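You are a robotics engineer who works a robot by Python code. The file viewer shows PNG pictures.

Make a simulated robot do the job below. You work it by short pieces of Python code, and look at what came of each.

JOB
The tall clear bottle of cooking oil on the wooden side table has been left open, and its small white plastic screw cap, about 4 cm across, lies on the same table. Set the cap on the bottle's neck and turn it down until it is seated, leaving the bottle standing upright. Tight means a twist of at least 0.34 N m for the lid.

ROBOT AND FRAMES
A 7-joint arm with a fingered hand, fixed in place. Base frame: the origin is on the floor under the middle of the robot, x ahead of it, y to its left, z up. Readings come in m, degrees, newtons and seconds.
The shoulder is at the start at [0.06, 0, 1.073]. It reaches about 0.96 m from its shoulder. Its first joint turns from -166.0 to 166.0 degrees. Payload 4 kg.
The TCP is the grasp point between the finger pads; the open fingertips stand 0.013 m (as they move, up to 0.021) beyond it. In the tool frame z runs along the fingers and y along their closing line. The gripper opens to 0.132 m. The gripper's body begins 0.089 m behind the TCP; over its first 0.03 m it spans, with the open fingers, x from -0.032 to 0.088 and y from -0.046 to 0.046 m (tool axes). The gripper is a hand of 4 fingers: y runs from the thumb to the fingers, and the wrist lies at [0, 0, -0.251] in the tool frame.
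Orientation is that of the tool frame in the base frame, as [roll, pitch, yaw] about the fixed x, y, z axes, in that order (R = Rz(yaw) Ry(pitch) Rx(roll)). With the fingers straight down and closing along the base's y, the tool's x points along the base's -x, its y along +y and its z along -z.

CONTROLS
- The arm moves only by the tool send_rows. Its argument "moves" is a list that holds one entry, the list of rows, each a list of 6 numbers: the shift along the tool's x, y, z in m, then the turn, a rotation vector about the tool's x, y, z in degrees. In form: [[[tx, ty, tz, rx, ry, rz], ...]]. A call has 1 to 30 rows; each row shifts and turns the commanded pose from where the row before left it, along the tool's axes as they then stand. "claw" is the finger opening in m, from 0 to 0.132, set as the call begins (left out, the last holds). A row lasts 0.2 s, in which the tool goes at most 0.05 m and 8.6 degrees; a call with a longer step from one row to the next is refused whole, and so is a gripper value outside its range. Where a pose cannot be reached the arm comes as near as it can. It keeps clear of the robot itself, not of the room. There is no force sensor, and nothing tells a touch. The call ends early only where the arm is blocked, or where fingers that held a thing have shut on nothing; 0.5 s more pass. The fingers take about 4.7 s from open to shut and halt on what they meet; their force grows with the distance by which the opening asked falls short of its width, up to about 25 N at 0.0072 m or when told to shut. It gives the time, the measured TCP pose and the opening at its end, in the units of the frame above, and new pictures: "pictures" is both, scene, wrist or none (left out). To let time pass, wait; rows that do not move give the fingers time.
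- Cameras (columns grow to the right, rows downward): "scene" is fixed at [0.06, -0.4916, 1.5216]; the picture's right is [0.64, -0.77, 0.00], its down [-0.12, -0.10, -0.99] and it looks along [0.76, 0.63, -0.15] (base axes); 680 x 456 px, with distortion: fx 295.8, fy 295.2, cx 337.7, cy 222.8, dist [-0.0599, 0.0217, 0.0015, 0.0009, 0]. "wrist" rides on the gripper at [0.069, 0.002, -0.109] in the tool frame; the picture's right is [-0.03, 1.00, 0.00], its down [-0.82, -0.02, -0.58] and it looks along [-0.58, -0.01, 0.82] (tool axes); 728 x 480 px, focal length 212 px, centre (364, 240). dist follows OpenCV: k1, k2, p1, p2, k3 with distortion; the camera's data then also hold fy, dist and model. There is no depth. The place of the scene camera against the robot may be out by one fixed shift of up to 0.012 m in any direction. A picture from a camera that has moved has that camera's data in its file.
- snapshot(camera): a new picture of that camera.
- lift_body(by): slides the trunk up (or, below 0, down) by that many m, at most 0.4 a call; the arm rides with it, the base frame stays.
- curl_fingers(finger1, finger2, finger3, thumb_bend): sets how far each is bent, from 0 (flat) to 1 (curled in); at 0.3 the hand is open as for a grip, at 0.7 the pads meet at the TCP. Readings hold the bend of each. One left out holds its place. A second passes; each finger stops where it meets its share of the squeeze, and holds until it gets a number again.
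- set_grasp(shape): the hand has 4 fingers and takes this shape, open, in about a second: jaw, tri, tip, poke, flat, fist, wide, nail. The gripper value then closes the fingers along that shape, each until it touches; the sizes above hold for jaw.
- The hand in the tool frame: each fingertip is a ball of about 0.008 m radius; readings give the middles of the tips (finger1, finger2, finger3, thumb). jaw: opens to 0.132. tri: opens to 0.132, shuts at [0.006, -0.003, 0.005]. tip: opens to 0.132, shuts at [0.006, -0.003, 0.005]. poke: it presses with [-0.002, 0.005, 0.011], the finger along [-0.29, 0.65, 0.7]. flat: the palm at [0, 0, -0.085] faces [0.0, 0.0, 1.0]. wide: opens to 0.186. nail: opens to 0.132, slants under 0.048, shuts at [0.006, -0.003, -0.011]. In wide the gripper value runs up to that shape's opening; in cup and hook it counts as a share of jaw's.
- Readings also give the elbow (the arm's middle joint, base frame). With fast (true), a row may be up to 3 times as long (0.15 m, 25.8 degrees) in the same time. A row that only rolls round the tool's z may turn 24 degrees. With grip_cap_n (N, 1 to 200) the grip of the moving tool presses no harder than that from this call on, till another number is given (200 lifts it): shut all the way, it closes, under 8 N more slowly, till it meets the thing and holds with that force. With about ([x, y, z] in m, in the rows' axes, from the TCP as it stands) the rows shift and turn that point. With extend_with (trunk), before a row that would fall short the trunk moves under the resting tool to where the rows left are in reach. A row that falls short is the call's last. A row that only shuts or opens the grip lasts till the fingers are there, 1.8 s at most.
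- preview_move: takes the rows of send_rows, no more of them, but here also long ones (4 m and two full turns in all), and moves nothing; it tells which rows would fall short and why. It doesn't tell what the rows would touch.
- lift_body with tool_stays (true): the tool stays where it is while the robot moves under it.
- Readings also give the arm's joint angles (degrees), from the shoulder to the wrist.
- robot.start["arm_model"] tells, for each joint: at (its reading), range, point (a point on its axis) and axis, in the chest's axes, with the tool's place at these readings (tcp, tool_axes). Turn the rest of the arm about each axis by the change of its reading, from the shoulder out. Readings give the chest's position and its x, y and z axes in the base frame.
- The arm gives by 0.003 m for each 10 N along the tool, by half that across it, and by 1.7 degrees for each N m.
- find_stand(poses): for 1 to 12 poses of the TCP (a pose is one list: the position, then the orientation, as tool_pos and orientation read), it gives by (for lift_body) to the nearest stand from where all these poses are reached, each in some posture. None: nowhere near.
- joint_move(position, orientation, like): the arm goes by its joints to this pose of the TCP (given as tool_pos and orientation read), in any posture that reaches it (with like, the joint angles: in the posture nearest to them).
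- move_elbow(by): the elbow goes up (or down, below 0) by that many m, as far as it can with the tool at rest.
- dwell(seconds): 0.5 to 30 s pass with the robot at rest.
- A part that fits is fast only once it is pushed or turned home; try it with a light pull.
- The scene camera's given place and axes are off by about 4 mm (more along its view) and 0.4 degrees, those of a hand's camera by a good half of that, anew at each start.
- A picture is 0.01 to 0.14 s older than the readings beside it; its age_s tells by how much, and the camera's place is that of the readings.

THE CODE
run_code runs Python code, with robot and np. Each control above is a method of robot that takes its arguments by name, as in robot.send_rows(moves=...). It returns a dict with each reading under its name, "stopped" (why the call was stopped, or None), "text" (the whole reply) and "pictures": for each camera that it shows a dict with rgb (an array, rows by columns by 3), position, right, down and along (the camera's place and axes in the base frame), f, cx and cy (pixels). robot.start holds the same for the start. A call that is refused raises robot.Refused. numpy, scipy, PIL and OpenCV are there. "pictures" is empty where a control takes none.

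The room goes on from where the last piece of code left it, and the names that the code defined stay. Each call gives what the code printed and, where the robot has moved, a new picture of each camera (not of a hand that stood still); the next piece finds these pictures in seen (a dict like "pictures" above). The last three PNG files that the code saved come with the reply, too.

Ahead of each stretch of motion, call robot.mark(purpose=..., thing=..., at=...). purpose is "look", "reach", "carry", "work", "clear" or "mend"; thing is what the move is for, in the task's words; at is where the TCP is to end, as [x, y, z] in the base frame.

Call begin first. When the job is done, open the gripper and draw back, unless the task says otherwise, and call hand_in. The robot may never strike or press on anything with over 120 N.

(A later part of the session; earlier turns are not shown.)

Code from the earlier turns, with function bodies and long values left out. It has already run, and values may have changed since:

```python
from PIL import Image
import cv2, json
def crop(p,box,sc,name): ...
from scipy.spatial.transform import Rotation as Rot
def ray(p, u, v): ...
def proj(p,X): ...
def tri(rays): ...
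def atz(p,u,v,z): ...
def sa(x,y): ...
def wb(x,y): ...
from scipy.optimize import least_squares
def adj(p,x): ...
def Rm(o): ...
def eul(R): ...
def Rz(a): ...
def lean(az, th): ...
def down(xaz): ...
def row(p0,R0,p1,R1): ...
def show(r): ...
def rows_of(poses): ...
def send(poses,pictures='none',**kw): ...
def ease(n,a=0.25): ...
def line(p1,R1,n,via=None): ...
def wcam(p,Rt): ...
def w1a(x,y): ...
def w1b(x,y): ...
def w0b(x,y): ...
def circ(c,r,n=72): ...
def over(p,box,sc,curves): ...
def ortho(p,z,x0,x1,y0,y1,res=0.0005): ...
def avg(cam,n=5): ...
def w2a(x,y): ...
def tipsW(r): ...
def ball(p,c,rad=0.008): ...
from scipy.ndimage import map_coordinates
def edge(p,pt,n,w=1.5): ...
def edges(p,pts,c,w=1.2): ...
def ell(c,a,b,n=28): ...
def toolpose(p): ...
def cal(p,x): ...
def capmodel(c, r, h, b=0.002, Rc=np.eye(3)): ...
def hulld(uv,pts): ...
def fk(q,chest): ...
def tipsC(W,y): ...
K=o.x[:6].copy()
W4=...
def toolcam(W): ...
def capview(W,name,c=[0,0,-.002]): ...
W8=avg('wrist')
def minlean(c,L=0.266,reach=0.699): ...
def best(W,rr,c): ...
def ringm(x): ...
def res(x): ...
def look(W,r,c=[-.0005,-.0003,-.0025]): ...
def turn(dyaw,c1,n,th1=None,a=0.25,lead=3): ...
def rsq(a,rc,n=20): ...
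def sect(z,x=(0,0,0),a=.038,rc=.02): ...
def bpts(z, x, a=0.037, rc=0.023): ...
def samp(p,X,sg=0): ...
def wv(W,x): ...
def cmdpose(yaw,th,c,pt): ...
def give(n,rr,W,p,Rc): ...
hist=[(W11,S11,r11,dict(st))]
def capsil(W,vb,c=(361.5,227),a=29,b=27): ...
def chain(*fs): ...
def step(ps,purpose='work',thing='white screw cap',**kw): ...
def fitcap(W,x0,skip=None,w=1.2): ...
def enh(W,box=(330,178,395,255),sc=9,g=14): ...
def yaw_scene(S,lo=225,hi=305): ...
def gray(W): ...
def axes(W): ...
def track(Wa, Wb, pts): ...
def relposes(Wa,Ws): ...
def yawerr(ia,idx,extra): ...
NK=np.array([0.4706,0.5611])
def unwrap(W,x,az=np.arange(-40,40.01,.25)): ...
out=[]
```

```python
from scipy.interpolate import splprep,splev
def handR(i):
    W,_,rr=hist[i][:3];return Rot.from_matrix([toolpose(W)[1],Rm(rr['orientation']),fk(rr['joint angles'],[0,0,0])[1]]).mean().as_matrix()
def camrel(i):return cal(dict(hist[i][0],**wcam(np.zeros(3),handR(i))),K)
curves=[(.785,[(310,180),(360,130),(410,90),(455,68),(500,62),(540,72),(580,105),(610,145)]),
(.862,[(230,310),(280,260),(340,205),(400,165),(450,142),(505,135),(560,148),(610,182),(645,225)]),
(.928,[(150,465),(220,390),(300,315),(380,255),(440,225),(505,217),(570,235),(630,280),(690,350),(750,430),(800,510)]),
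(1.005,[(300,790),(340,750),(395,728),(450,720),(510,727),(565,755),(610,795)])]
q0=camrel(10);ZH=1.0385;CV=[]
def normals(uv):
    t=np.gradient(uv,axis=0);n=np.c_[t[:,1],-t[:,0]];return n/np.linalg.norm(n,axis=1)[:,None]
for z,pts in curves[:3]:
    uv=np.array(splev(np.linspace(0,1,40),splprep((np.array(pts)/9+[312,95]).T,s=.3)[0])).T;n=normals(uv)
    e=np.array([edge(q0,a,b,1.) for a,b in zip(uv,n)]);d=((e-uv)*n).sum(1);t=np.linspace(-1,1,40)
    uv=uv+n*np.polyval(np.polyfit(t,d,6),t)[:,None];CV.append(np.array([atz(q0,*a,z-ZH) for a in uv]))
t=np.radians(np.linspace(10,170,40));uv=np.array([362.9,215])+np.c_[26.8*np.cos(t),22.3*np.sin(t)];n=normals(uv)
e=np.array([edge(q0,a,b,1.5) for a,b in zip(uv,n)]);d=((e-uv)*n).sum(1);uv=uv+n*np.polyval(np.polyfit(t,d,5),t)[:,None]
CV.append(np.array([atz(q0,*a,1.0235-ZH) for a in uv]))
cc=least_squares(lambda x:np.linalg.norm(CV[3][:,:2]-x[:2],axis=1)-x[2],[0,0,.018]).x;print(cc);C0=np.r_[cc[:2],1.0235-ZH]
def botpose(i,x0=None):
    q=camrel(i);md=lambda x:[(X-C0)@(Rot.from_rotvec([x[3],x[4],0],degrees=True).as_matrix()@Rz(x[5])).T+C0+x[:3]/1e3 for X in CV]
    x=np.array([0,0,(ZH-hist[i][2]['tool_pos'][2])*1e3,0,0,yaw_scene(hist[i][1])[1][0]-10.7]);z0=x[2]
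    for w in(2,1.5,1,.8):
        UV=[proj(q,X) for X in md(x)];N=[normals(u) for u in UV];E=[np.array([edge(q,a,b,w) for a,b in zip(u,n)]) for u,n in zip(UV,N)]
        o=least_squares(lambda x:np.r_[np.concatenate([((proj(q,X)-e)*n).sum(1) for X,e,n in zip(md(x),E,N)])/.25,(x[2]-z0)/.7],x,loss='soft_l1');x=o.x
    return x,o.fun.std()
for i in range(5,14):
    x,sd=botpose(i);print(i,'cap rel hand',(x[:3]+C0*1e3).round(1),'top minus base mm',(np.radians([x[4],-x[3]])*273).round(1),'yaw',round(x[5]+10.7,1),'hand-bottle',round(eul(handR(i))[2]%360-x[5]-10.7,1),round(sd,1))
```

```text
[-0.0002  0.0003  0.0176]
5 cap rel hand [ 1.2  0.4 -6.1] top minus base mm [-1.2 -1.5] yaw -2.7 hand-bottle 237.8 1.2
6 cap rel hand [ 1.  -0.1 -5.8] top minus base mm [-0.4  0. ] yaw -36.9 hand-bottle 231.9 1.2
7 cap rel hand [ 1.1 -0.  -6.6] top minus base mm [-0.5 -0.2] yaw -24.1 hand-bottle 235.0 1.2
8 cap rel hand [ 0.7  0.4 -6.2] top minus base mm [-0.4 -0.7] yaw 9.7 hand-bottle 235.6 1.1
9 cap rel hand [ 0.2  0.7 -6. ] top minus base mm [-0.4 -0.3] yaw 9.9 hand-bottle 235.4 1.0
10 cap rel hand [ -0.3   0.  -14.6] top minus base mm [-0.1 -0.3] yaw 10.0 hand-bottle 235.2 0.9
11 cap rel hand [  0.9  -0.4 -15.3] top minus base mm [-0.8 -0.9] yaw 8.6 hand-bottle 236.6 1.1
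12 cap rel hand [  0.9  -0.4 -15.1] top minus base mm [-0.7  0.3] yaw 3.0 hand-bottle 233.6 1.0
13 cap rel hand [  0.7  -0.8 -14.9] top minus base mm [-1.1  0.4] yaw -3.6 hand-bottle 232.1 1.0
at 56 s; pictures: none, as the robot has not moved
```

```python
def rep(i=None):
    i=len(hist)-1 if i is None else i
    x,sd=botpose(i);c=handR(i).T@(x[:3]+C0*1e3)
    az,U=unwrap(hist[i][0],c+[0,0,-.6]);U=U-cv2.GaussianBlur(U,(0,0),sigmaX=16,sigmaY=.1);w=np.where(abs(az-9)<13,np.cos((az-9)/13*np.pi/2),0)
    ph=np.angle(np.sum(U.mean(0)*w*np.exp(-1j*np.radians(az)*40)),deg=True)
    print(i,'cap rel hand',(x[:3]+C0*1e3).round(1),'top minus base',(np.radians([x[4],-x[3]])*273).round(1),'yaw',round(x[5]+10.7,1),'hand-bottle',round(eul(handR(i))[2]%360-x[5]-10.7,1),'rib az',round((-ph/40)%9,1),'lag',Rot.from_matrix(handR(i)@hist[i][4]['R'].T).as_rotvec(degrees=True).round(2))
NK=NK+[0.0011,-0.0007]
r=step(chain(lambda:turn(0,np.r_[NK,1.0148],4,lead=1),lambda:turn(3,np.r_[NK,1.0148],3,a=.1)))
for i in(7,8,9,10,11,12,13,14):rep(i)
yawerr(13,[14,12],[11])
```

```text
t 57.8 stopped None pos [0.4698, 0.5588, 1.0384] ori [179.8, 2.6, -134.5] w 0.0121
 err mm [-1.8 -1.4 17.6] rot err [ 0.29 -0.46  0.5 ]
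 q [-52.0, 66.2, 8.7, 25.5, -8.1, 86.2, -79.8] trunk [-0.59, 0.0] 
 tips [[0.0178, 0.0144, 0.0057], [-0.0174, 0.0092, 0.0036], [-0.018, -0.0114, 0.0039], [0.0188, -0.0122, 0.0045]] bend [0.67, 0.7, 0.68, 0.66]
now fk [-1.7  0.5 15.5] [ 0.17 -0.22  0.54] | read [-1.8 -1.4 17.6] [ 0.29 -0.46  0.5 ] | cam [-2.3  0.6 16.9] [ 0.21 -0.48  0.43] 1.1431
hand yaw 225.0 bottle (np.float64(19.9), array([-5.5916, -0.7364, -3.7663,  0.9947]))
7 cap rel hand [ 1.1 -0.  -6.6] top minus base [-0.5 -0.2] yaw -24.1 hand-bottle 235.0 rib az 5.9 lag [-0.04  0.09 -0.08]
8 cap rel hand [ 0.7  0.4 -6.2] top minus base [-0.4 -0.7] yaw 9.7 hand-bottle 235.6 rib az 6.0 lag [-0.01  0.22  0.28]
9 cap rel hand [ 0.2  0.7 -6. ] top minus base [-0.4 -0.3] yaw 9.9 hand-bottle 235.4 rib az 6.0 lag [-0.05  0.13  0.29]
10 cap rel hand [ -0.3   0.  -14.6] top minus base [-0.1 -0.3] yaw 10.0 hand-bottle 235.2 rib az 6.1 lag [-0.21  0.15  0.25]
11 cap rel hand [  0.9  -0.4 -15.3] top minus base [-0.8 -0.9] yaw 8.6 hand-bottle 236.6 rib az 6.8 lag [ 0.27 -0.33  0.26]
12 cap rel hand [  0.9  -0.4 -15.1] top minus base [-0.7  0.3] yaw 3.0 hand-bottle 233.6 rib az 6.3 lag [ 0.23 -0.47  0.58]
13 cap rel hand [  0.7  -0.8 -14.9] top minus base [-1.1  0.4] yaw -3.6 hand-bottle 232.1 rib az 6.7 lag [-0.16 -0.53  0.45]
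14 cap rel hand [  0.6  -0.7 -14.7] top minus base [-0.6 -0.2] yaw -4.8 hand-bottle 230.3 rib az 6.8 lag [ 0.22 -0.39  0.49]
14 yaw 225.0 rot err change [0.344 0.104 0.01 ] moved mm [-0.45  1.19 -0.27] cmd moved [ 1.1 -0.7 -4.2] 69
12 yaw 236.0 rot err change [0.195 0.003 0.188] moved mm [4.34 0.06 0.6 ] cmd moved [0. 0. 0.] 50
at 58 s; pictures: scene, wrist, a.png, b.png
```

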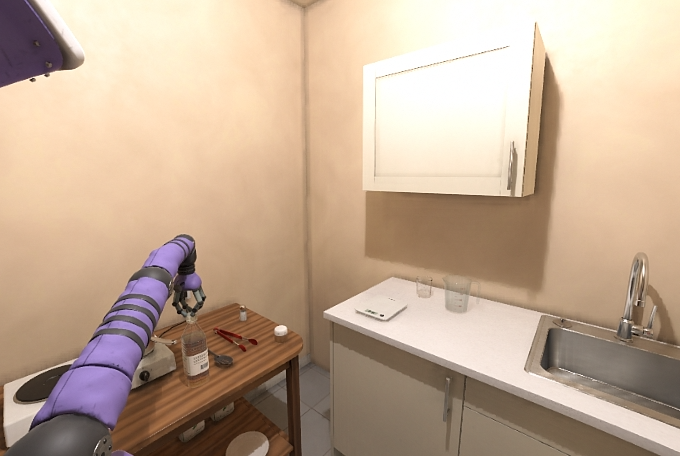

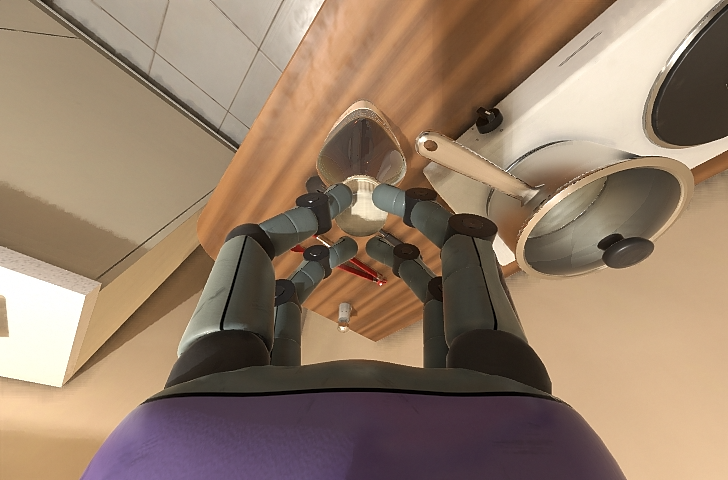

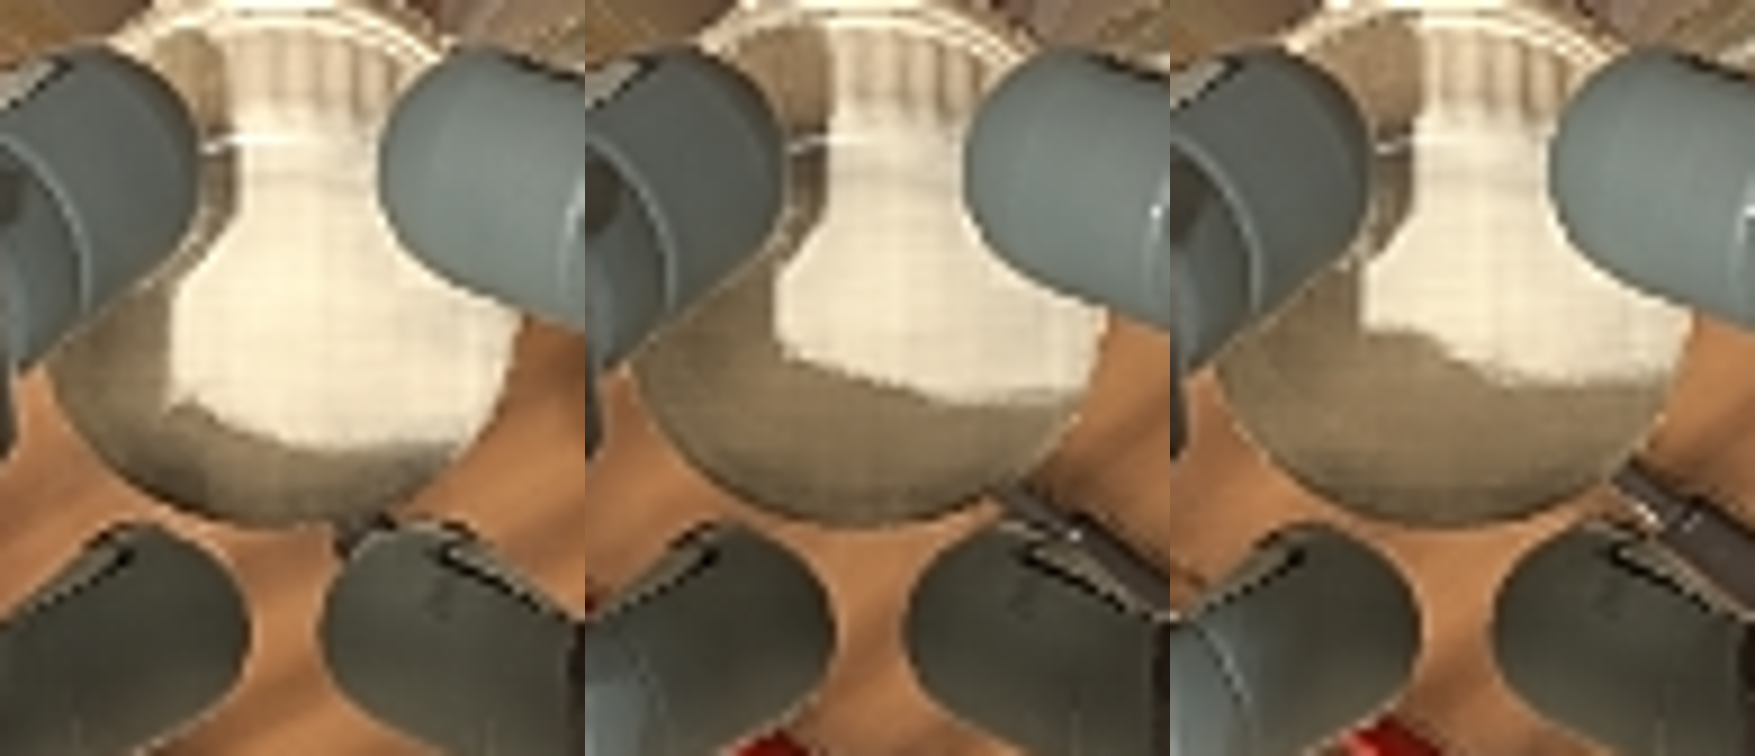

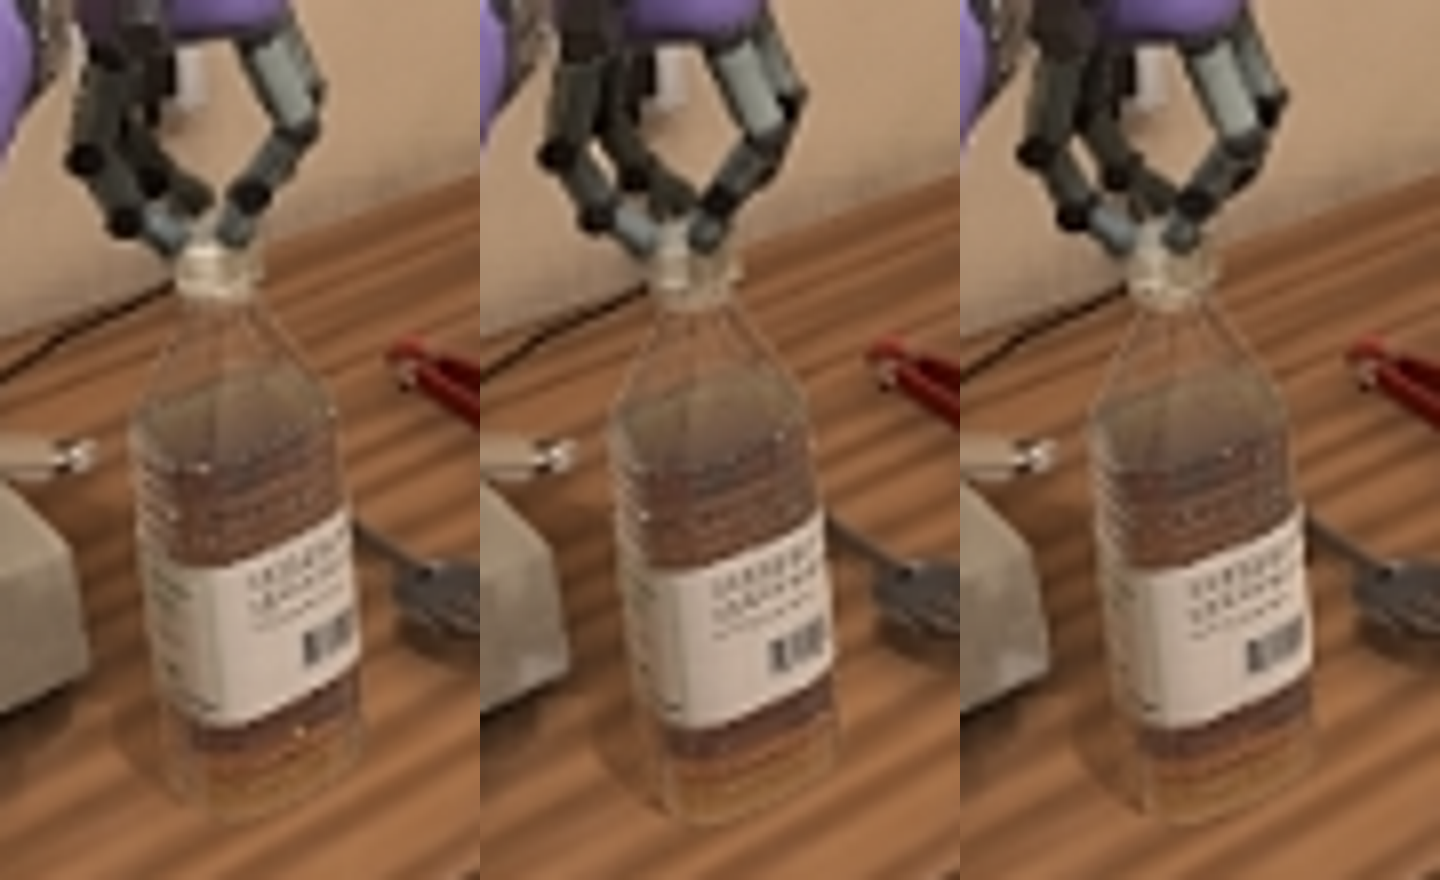

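```python
r=step(turn(5,np.r_[NK,1.0148],3,a=.1))
rep()
yawerr(14,[15,13],[12])
```

```text
t 58.6 stopped None pos [0.4695, 0.56, 1.0389] ori [179.6, 2.5, -139.3] w 0.0121
 err mm [-2.1 -0.2 18.1] rot err [ 0.22 -0.42  0.7 ]
 q [-52.1, 66.2, 8.1, 25.3, -7.7, 86.2, -75.1] trunk [-0.59, 0.0] 
 tips [[0.0178, 0.0144, 0.0057], [-0.0174, 0.0092, 0.0036], [-0.018, -0.0114, 0.0039], [0.0188, -0.0122, 0.0045]] bend [0.67, 0.7, 0.68, 0.66]
now fk [-0.4  0.3 16.5] [ 0.21 -0.45  0.66] | read [-2.1 -0.2 18.1] [ 0.22 -0.42  0.7 ] | cam [-2.5  0.1 16.6] [ 0.28 -0.55  0.72] 1.1431
hand yaw 220.0 bottle (np.float64(17.6), array([-6.9446, -0.8708, -2.7518,  0.9881]))
15 cap rel hand [  0.4  -0.7 -14.6] top minus base [-1.1  0.5] yaw -7.7 hand-bottle 228.4 rib az 6.6 lag [ 0.24 -0.47  0.7 ]
15 yaw 220.0 rot err change [ 0.126 -0.054  0.223] moved mm [-1.11  2.69 -0.08] cmd moved [0. 0. 0.] 87
13 yaw 228.0 rot err change [-0.344 -0.113 -0.015] moved mm [ 0.86 -1.57  0.35] cmd moved [-1.1  0.7  4.2] 88
at 59 s; pictures: scene, wrist, a.png, b.png
```

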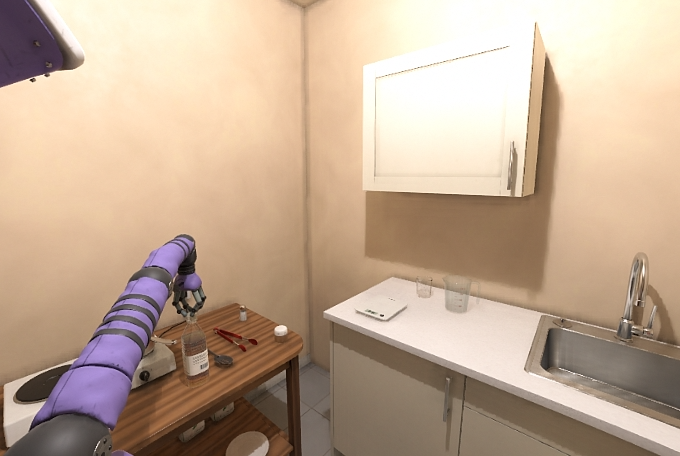

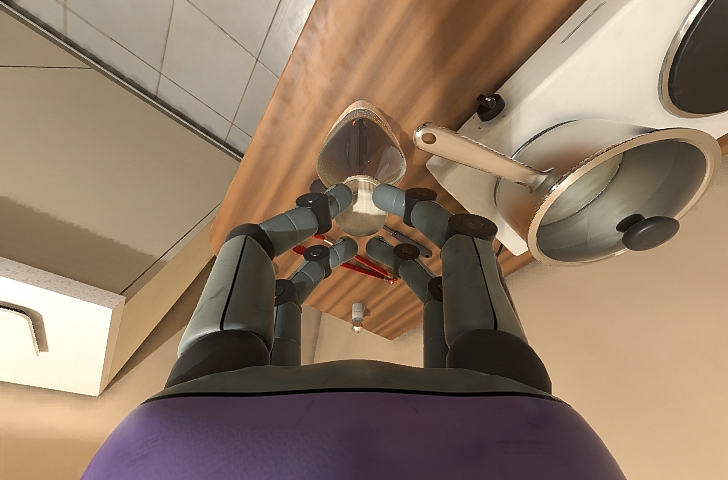

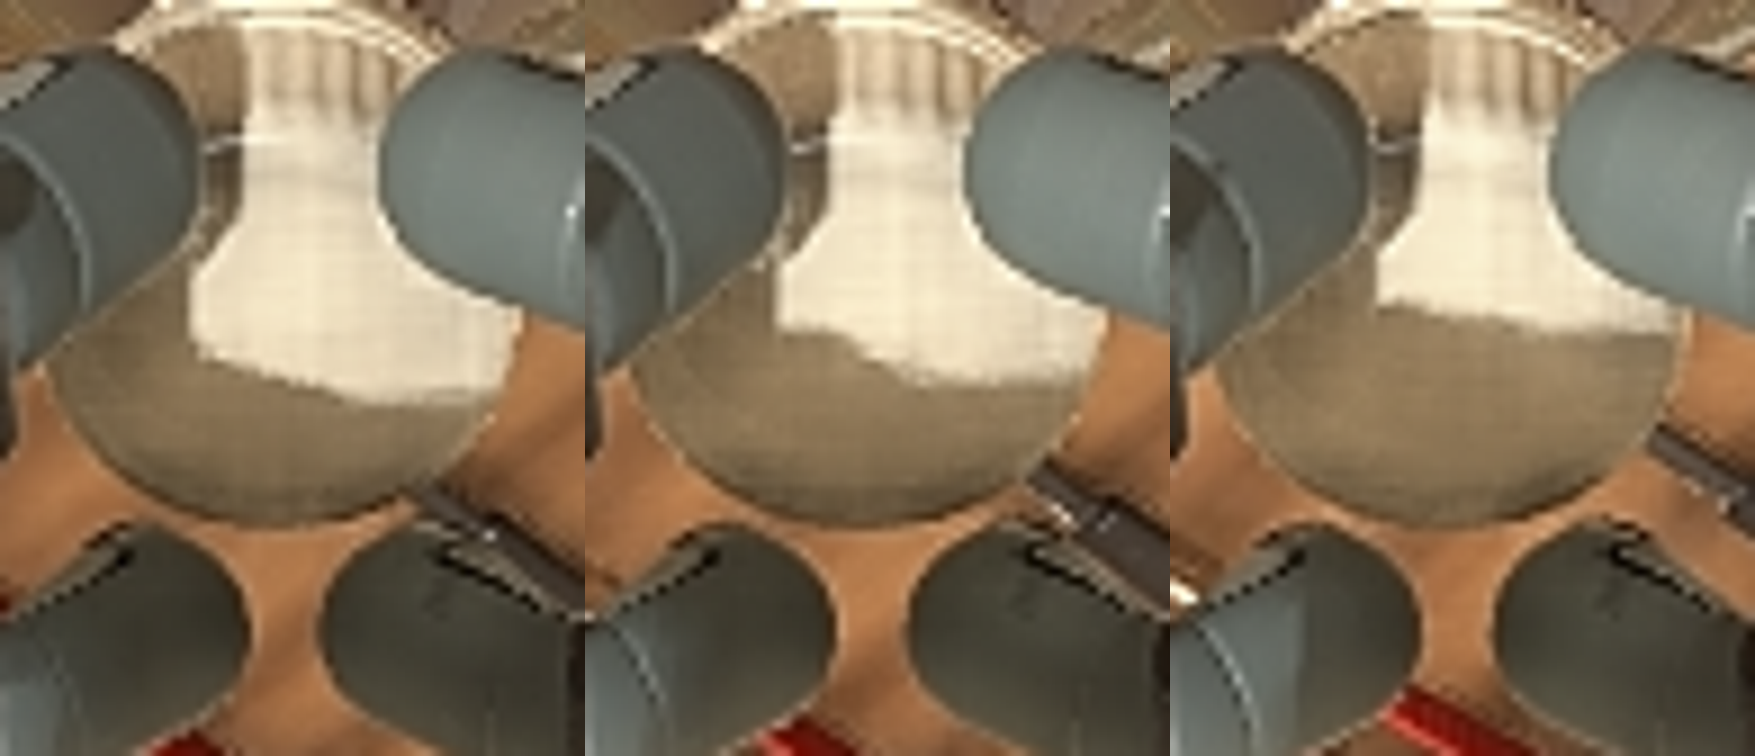

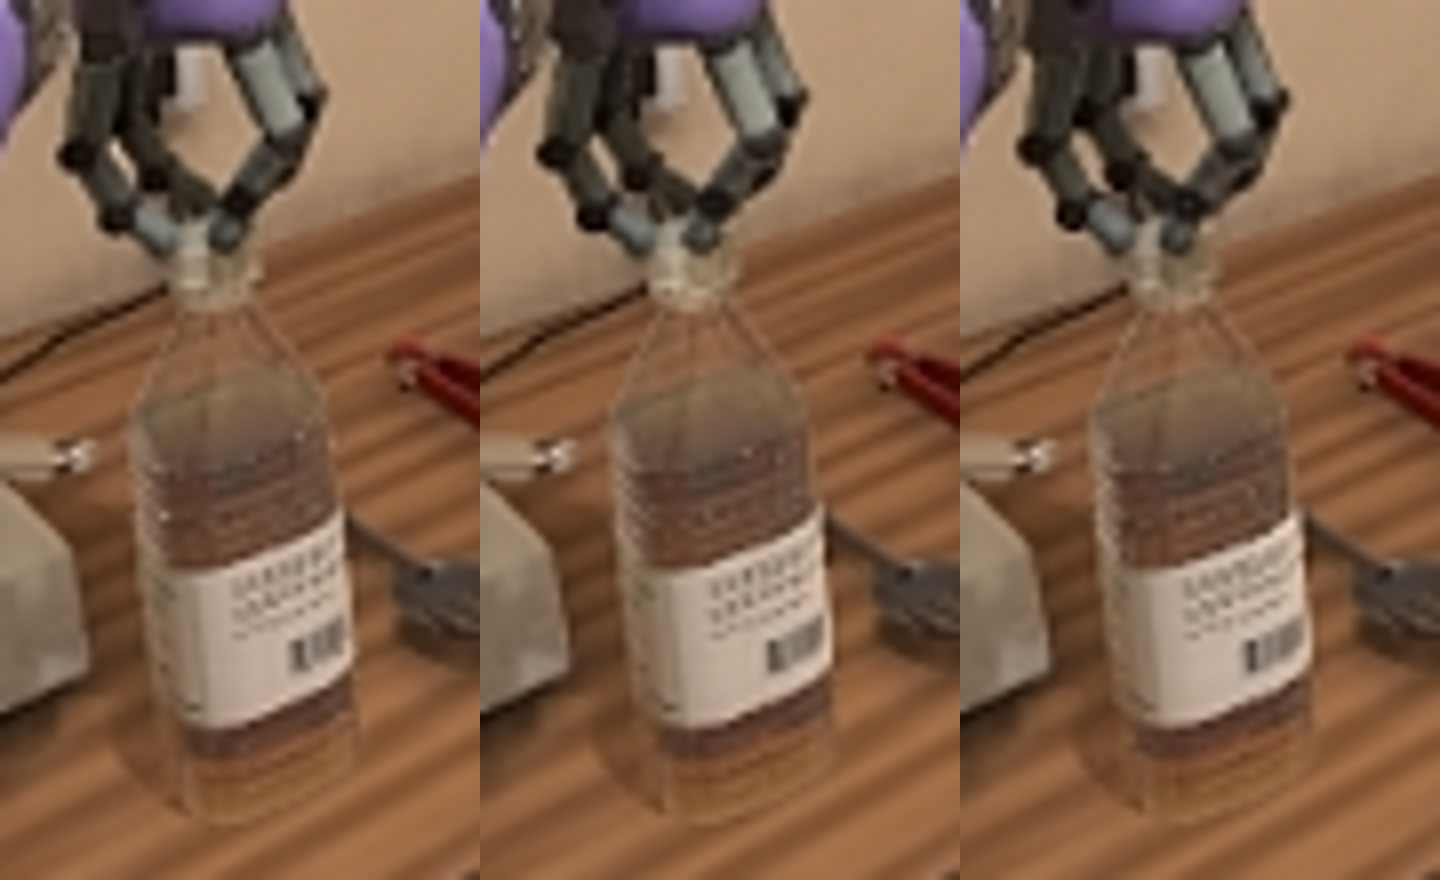

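```python
NK=NK+[0.0009,-0.0005]
r=step(turn(6,np.r_[NK,1.014],4,a=.2,lead=3))
rep()
yawerr(15,[16,14],[13])
```

```text
t 59.8 stopped None pos [0.4716, 0.56, 1.0381] ori [179.0, 2.8, -145.3] w 0.0121
 err mm [-0.9  0.3 18.1] rot err [ 0.7  -0.52  0.72]
 q [-52.0, 65.7, 7.6, 26.3, -6.9, 85.3, -69.4] trunk [-0.59, 0.0] 
 tips [[0.0178, 0.0144, 0.0057], [-0.0174, 0.0092, 0.0036], [-0.018, -0.0114, 0.0039], [0.0191, -0.0119, 0.0047]] bend [0.67, 0.7, 0.68, 0.66]
now fk [-0.5  1.4 17.4] [ 0.69 -0.42  0.76] | read [-0.9  0.3 18.1] [ 0.7  -0.52  0.72] | cam [-1.3  1.5 18.1] [ 0.7  -0.52  0.79] 1.1431
hand yaw 214.0 bottle (np.float64(18.8), array([-10.5212,  -0.3818,  -2.1518,   0.9951]))
16 cap rel hand [  0.3  -0.5 -14.4] top minus base [-1.1  0.5] yaw -11.9 hand-bottle 226.6 rib az 5.9 lag [ 0.7  -0.48  0.76]
16 yaw 214.0 rot err change [ 0.493 -0.071  0.002] moved mm [-0.21  2.34 -0.21] cmd moved [ 0.9 -0.5 -0.8] 79
14 yaw 225.0 rot err change [-0.173  0.052 -0.22 ] moved mm [ 1.33 -2.61 -0.04] cmd moved [0. 0. 0.] 82
at 60 s; pictures: scene, wrist, a.png, b.png
```

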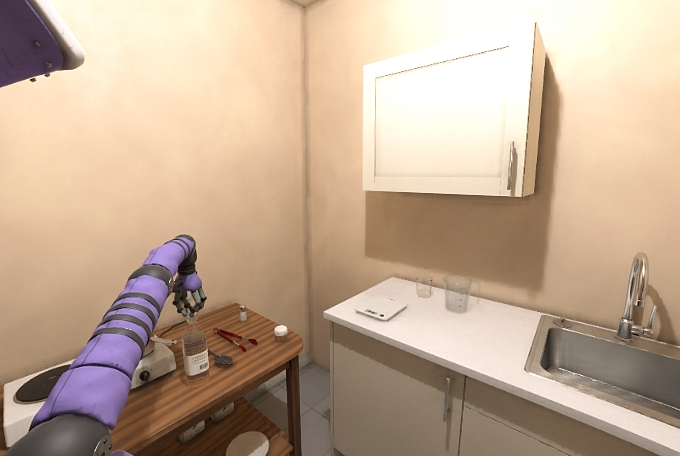

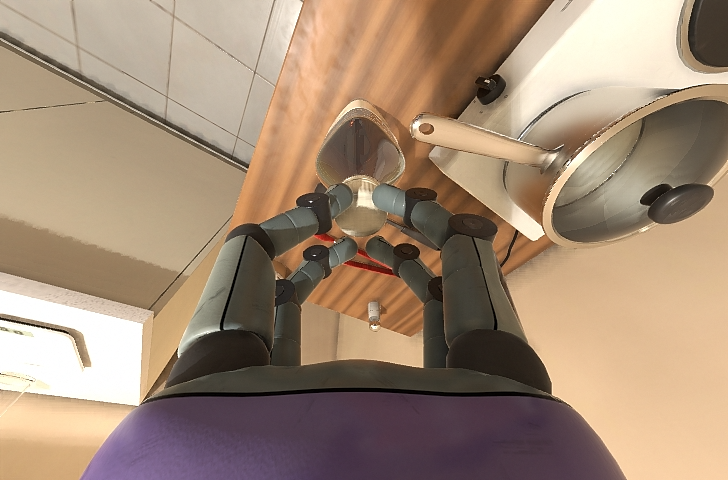

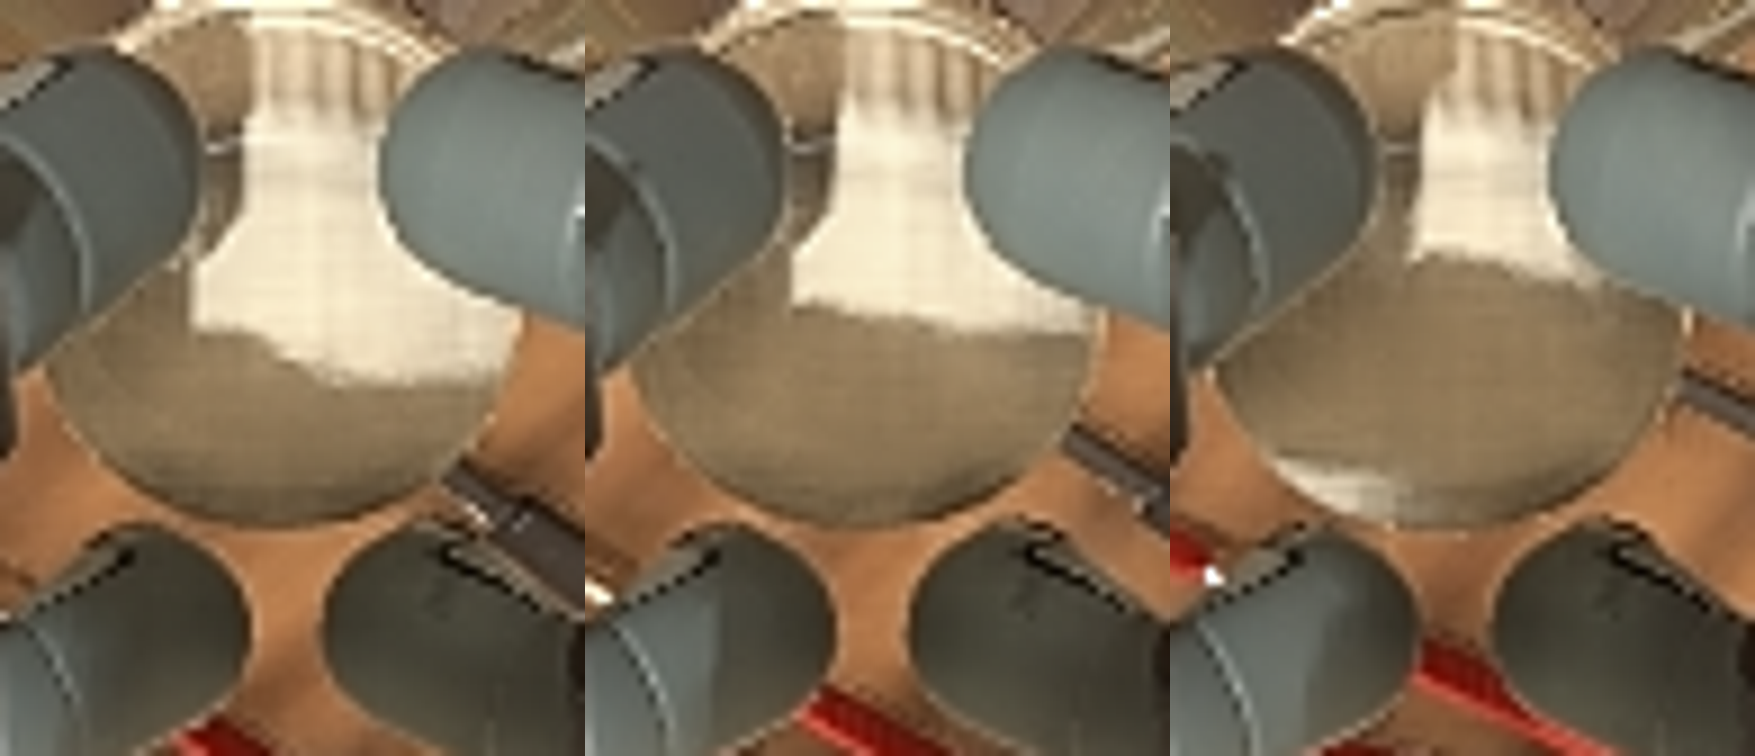

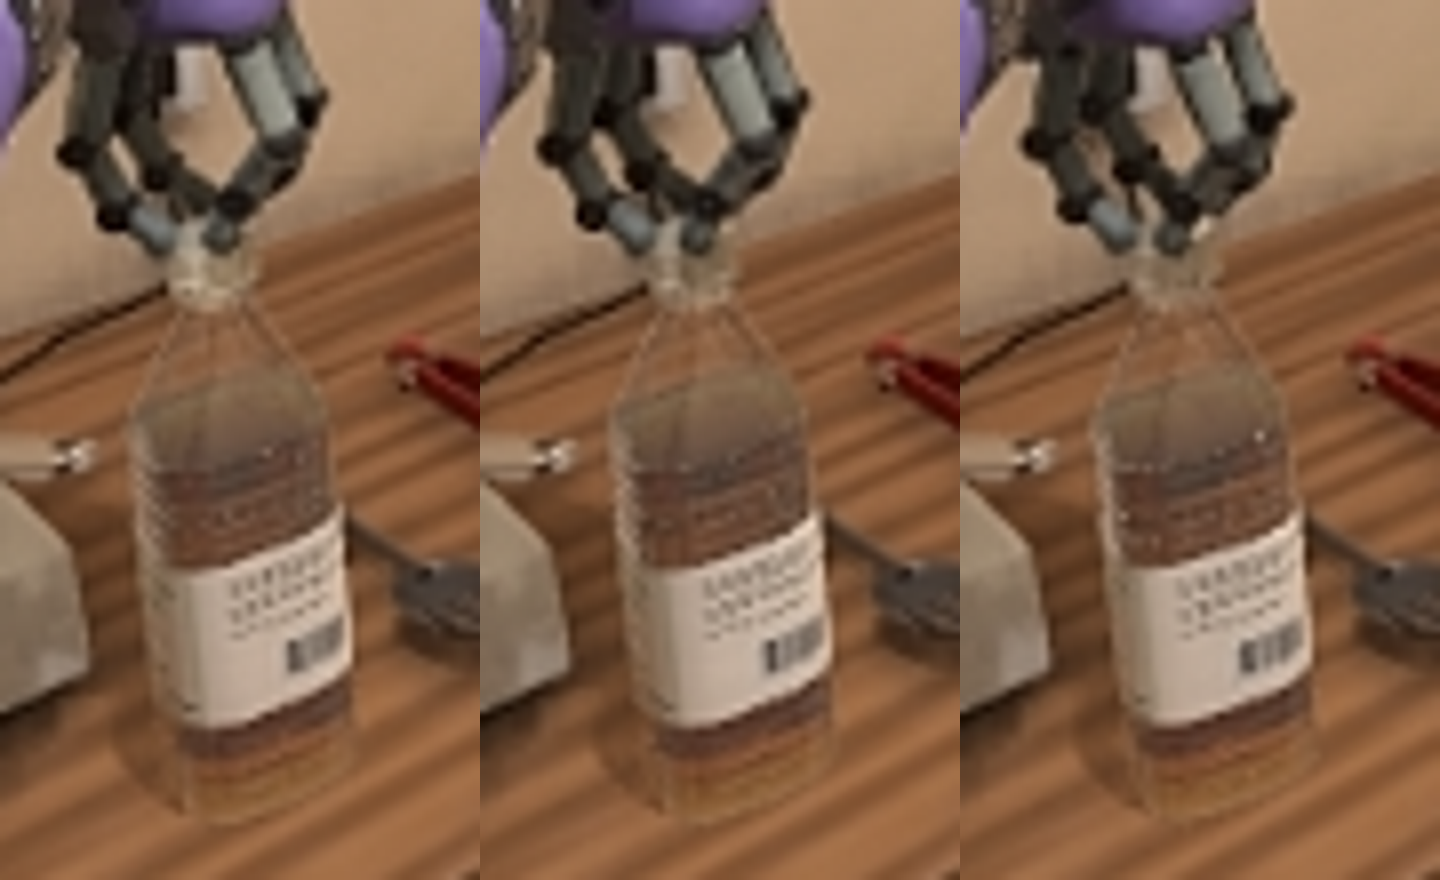

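```python
NK=NK+[0.0006,-0.0004]
r=step(turn(6,np.r_[NK,1.0135],4,a=.2,lead=3))
rep()
yawerr(16,[17,15],[14])
```

```text
t 60.7 stopped None pos [0.4722, 0.5589, 1.0372] ori [178.6, 2.7, -151.1] w 0.0121
 err mm [-0.9 -0.4 17.7] rot err [ 0.81 -0.48  0.93]
 q [-52.1, 65.7, 6.9, 26.3, -6.3, 85.2, -63.9] trunk [-0.59, 0.0] 
 tips [[0.0178, 0.0144, 0.0057], [-0.0174, 0.0092, 0.0036], [-0.018, -0.0114, 0.0039], [0.0191, -0.0119, 0.0047]] bend [0.67, 0.7, 0.69, 0.66]
now fk [-0.3  1.5 17.8] [ 0.71 -0.5   1.06] | read [-0.9 -0.4 17.7] [ 0.81 -0.48  0.93] | cam [-1.4  1.1 17.8] [ 0.69 -0.44  0.96] 1.1432
hand yaw 208.0 bottle (np.float64(23.1), array([-13.2523,  -0.2818,  -2.7152,   0.9914]))
17 cap rel hand [  0.3  -0.4 -14.5] top minus base [-1.3  0.8] yaw -15.6 hand-bottle 224.5 rib az 6.2 lag [ 0.74 -0.48  0.98]
17 yaw 208.0 rot err change [0.085 0.164 0.301] moved mm [-0.    0.95  0.37] cmd moved [ 0.6 -0.4 -0.5] 82
15 yaw 220.0 rot err change [-0.49   0.035  0.007] moved mm [ 0.06 -1.89  0.31] cmd moved [-0.9  0.5  0.8] 72
at 61 s; pictures: scene, wrist, a.png, b.png
```

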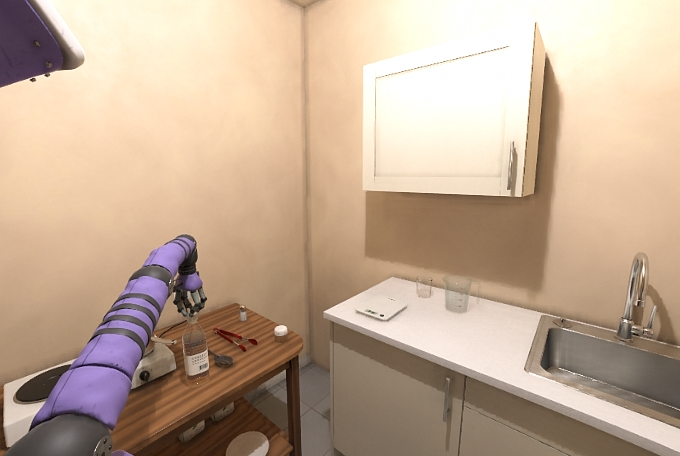

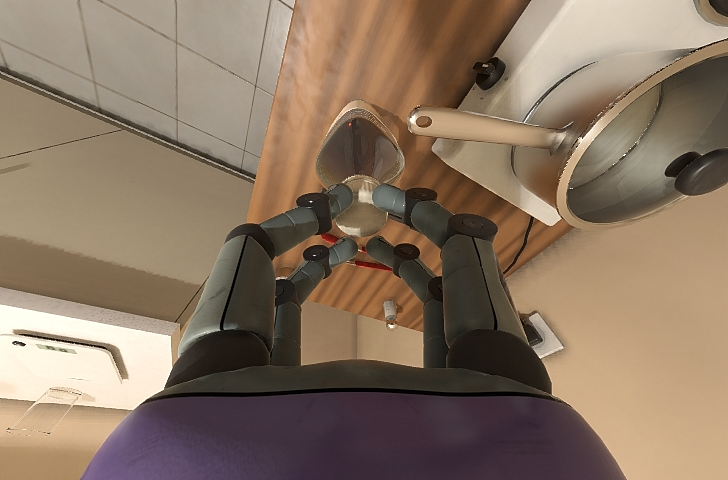

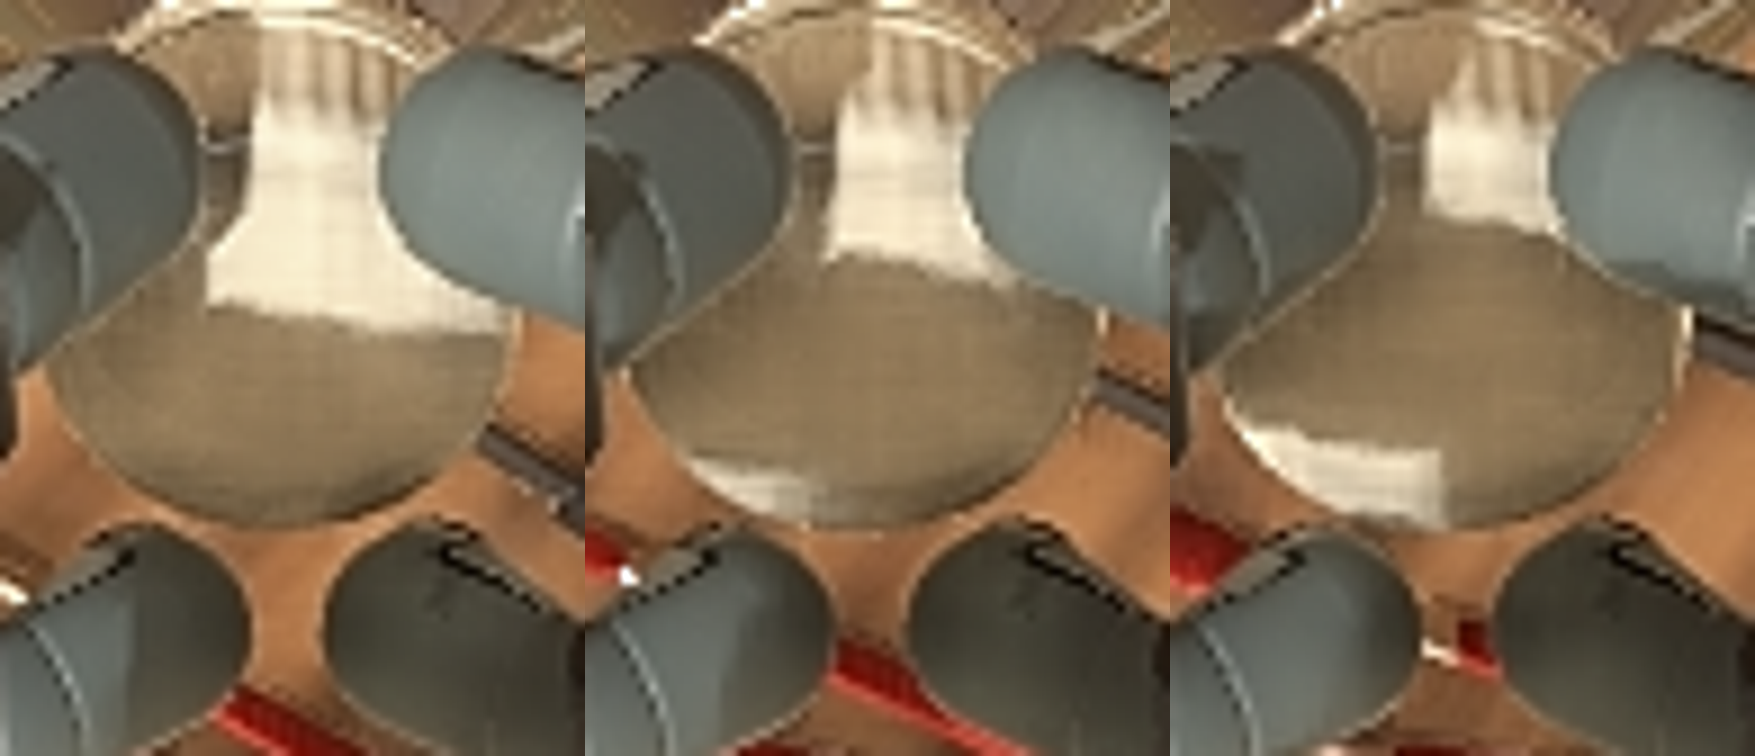

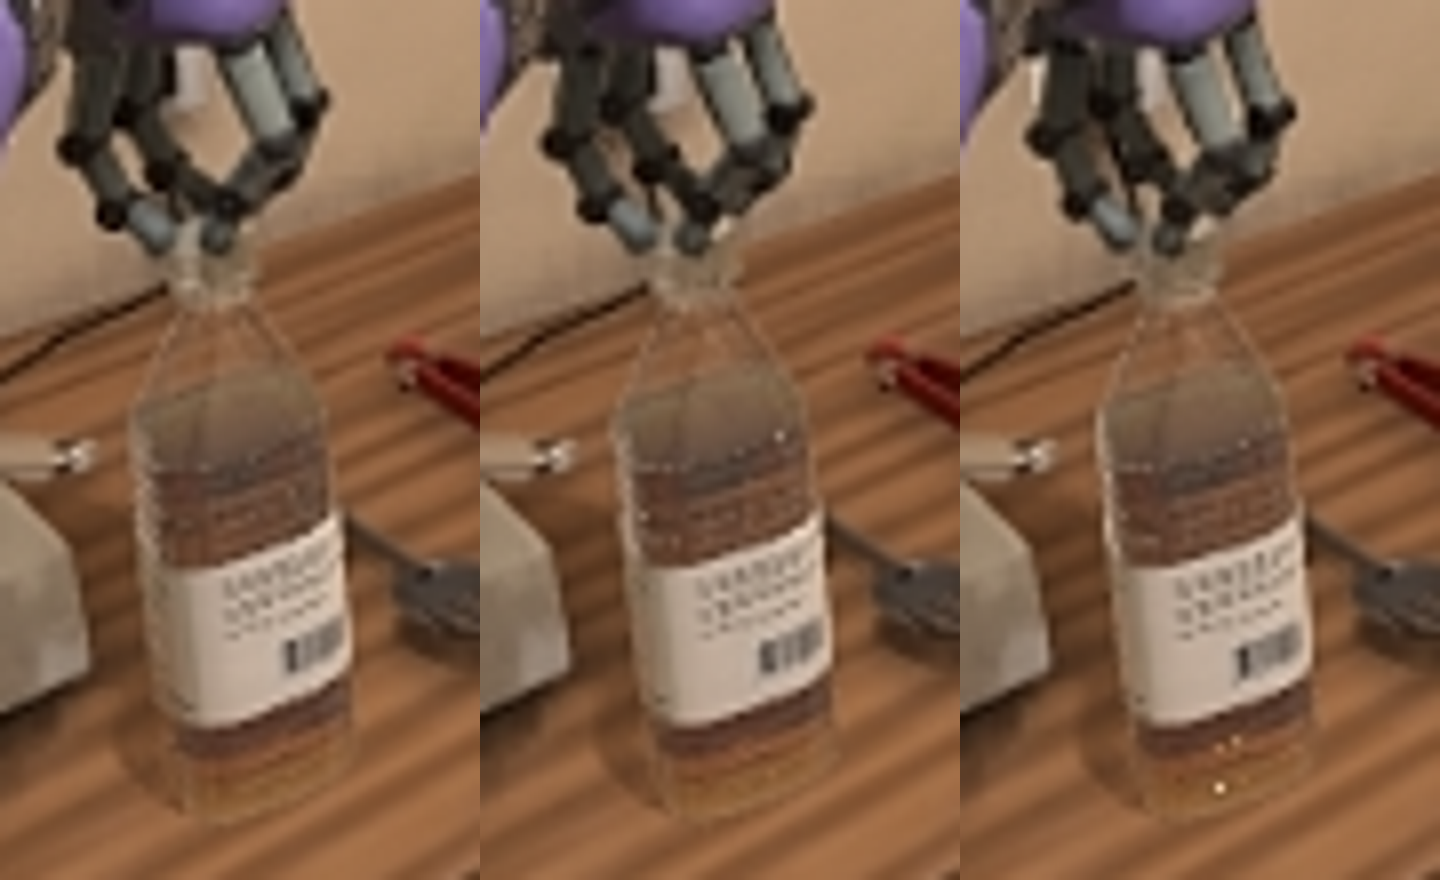

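```python
r=step(turn(0,np.r_[NK,1.036],8,th1=2.7,lead=1),'clear')
rep()
yawerr(17,[18,16],[15])
```

```text
t 62.8 stopped None pos [0.4724, 0.5604, 1.0393] ori [179.2, 2.4, -151.8] w 0.0104
 err mm [-0.6  1.1 -2.7] rot err [-0.35 -0.15  0.21]
 q [-52.2, 66.0, 6.7, 25.0, -6.4, 86.7, -63.1] trunk [-0.59, 0.0] 
 tips [[0.0178, 0.0144, 0.0057], [-0.0174, 0.0092, 0.0036], [-0.018, -0.0114, 0.0039], [0.0198, -0.0121, 0.0051]] bend [0.66, 0.7, 0.68, 0.67]
now fk [-0.3 -1.  -0.9] [-0.33 -0.05  0.13] | read [-0.6  1.1 -2.7] [-0.35 -0.15  0.21] | cam [-1.1  1.1 -1.6] [-0.48 -0.09  0.13] 1.1433
hand yaw 208.0 bottle (np.float64(31.2), array([-12.4347,   1.836 ,  -0.6964,   1.006 ]))
18 cap rel hand [  0.   -0.9 -14.6] top minus base [-3.3  1.6] yaw -17.6 hand-bottle 225.7 rib az 7.3 lag [-0.38 -0.09  0.16]
18 yaw 208.0 rot err change [-1.177  0.399 -1.021] moved mm [1.22 1.76 2.8 ] cmd moved [-0.04 -0.05 22.5 ] 98
16 yaw 214.0 rot err change [-0.029 -0.166 -0.312] moved mm [ 0.15 -1.66 -0.1 ] cmd moved [-0.6  0.4  0.5] 81
at 63 s; pictures: scene, wrist, a.png, b.png
```

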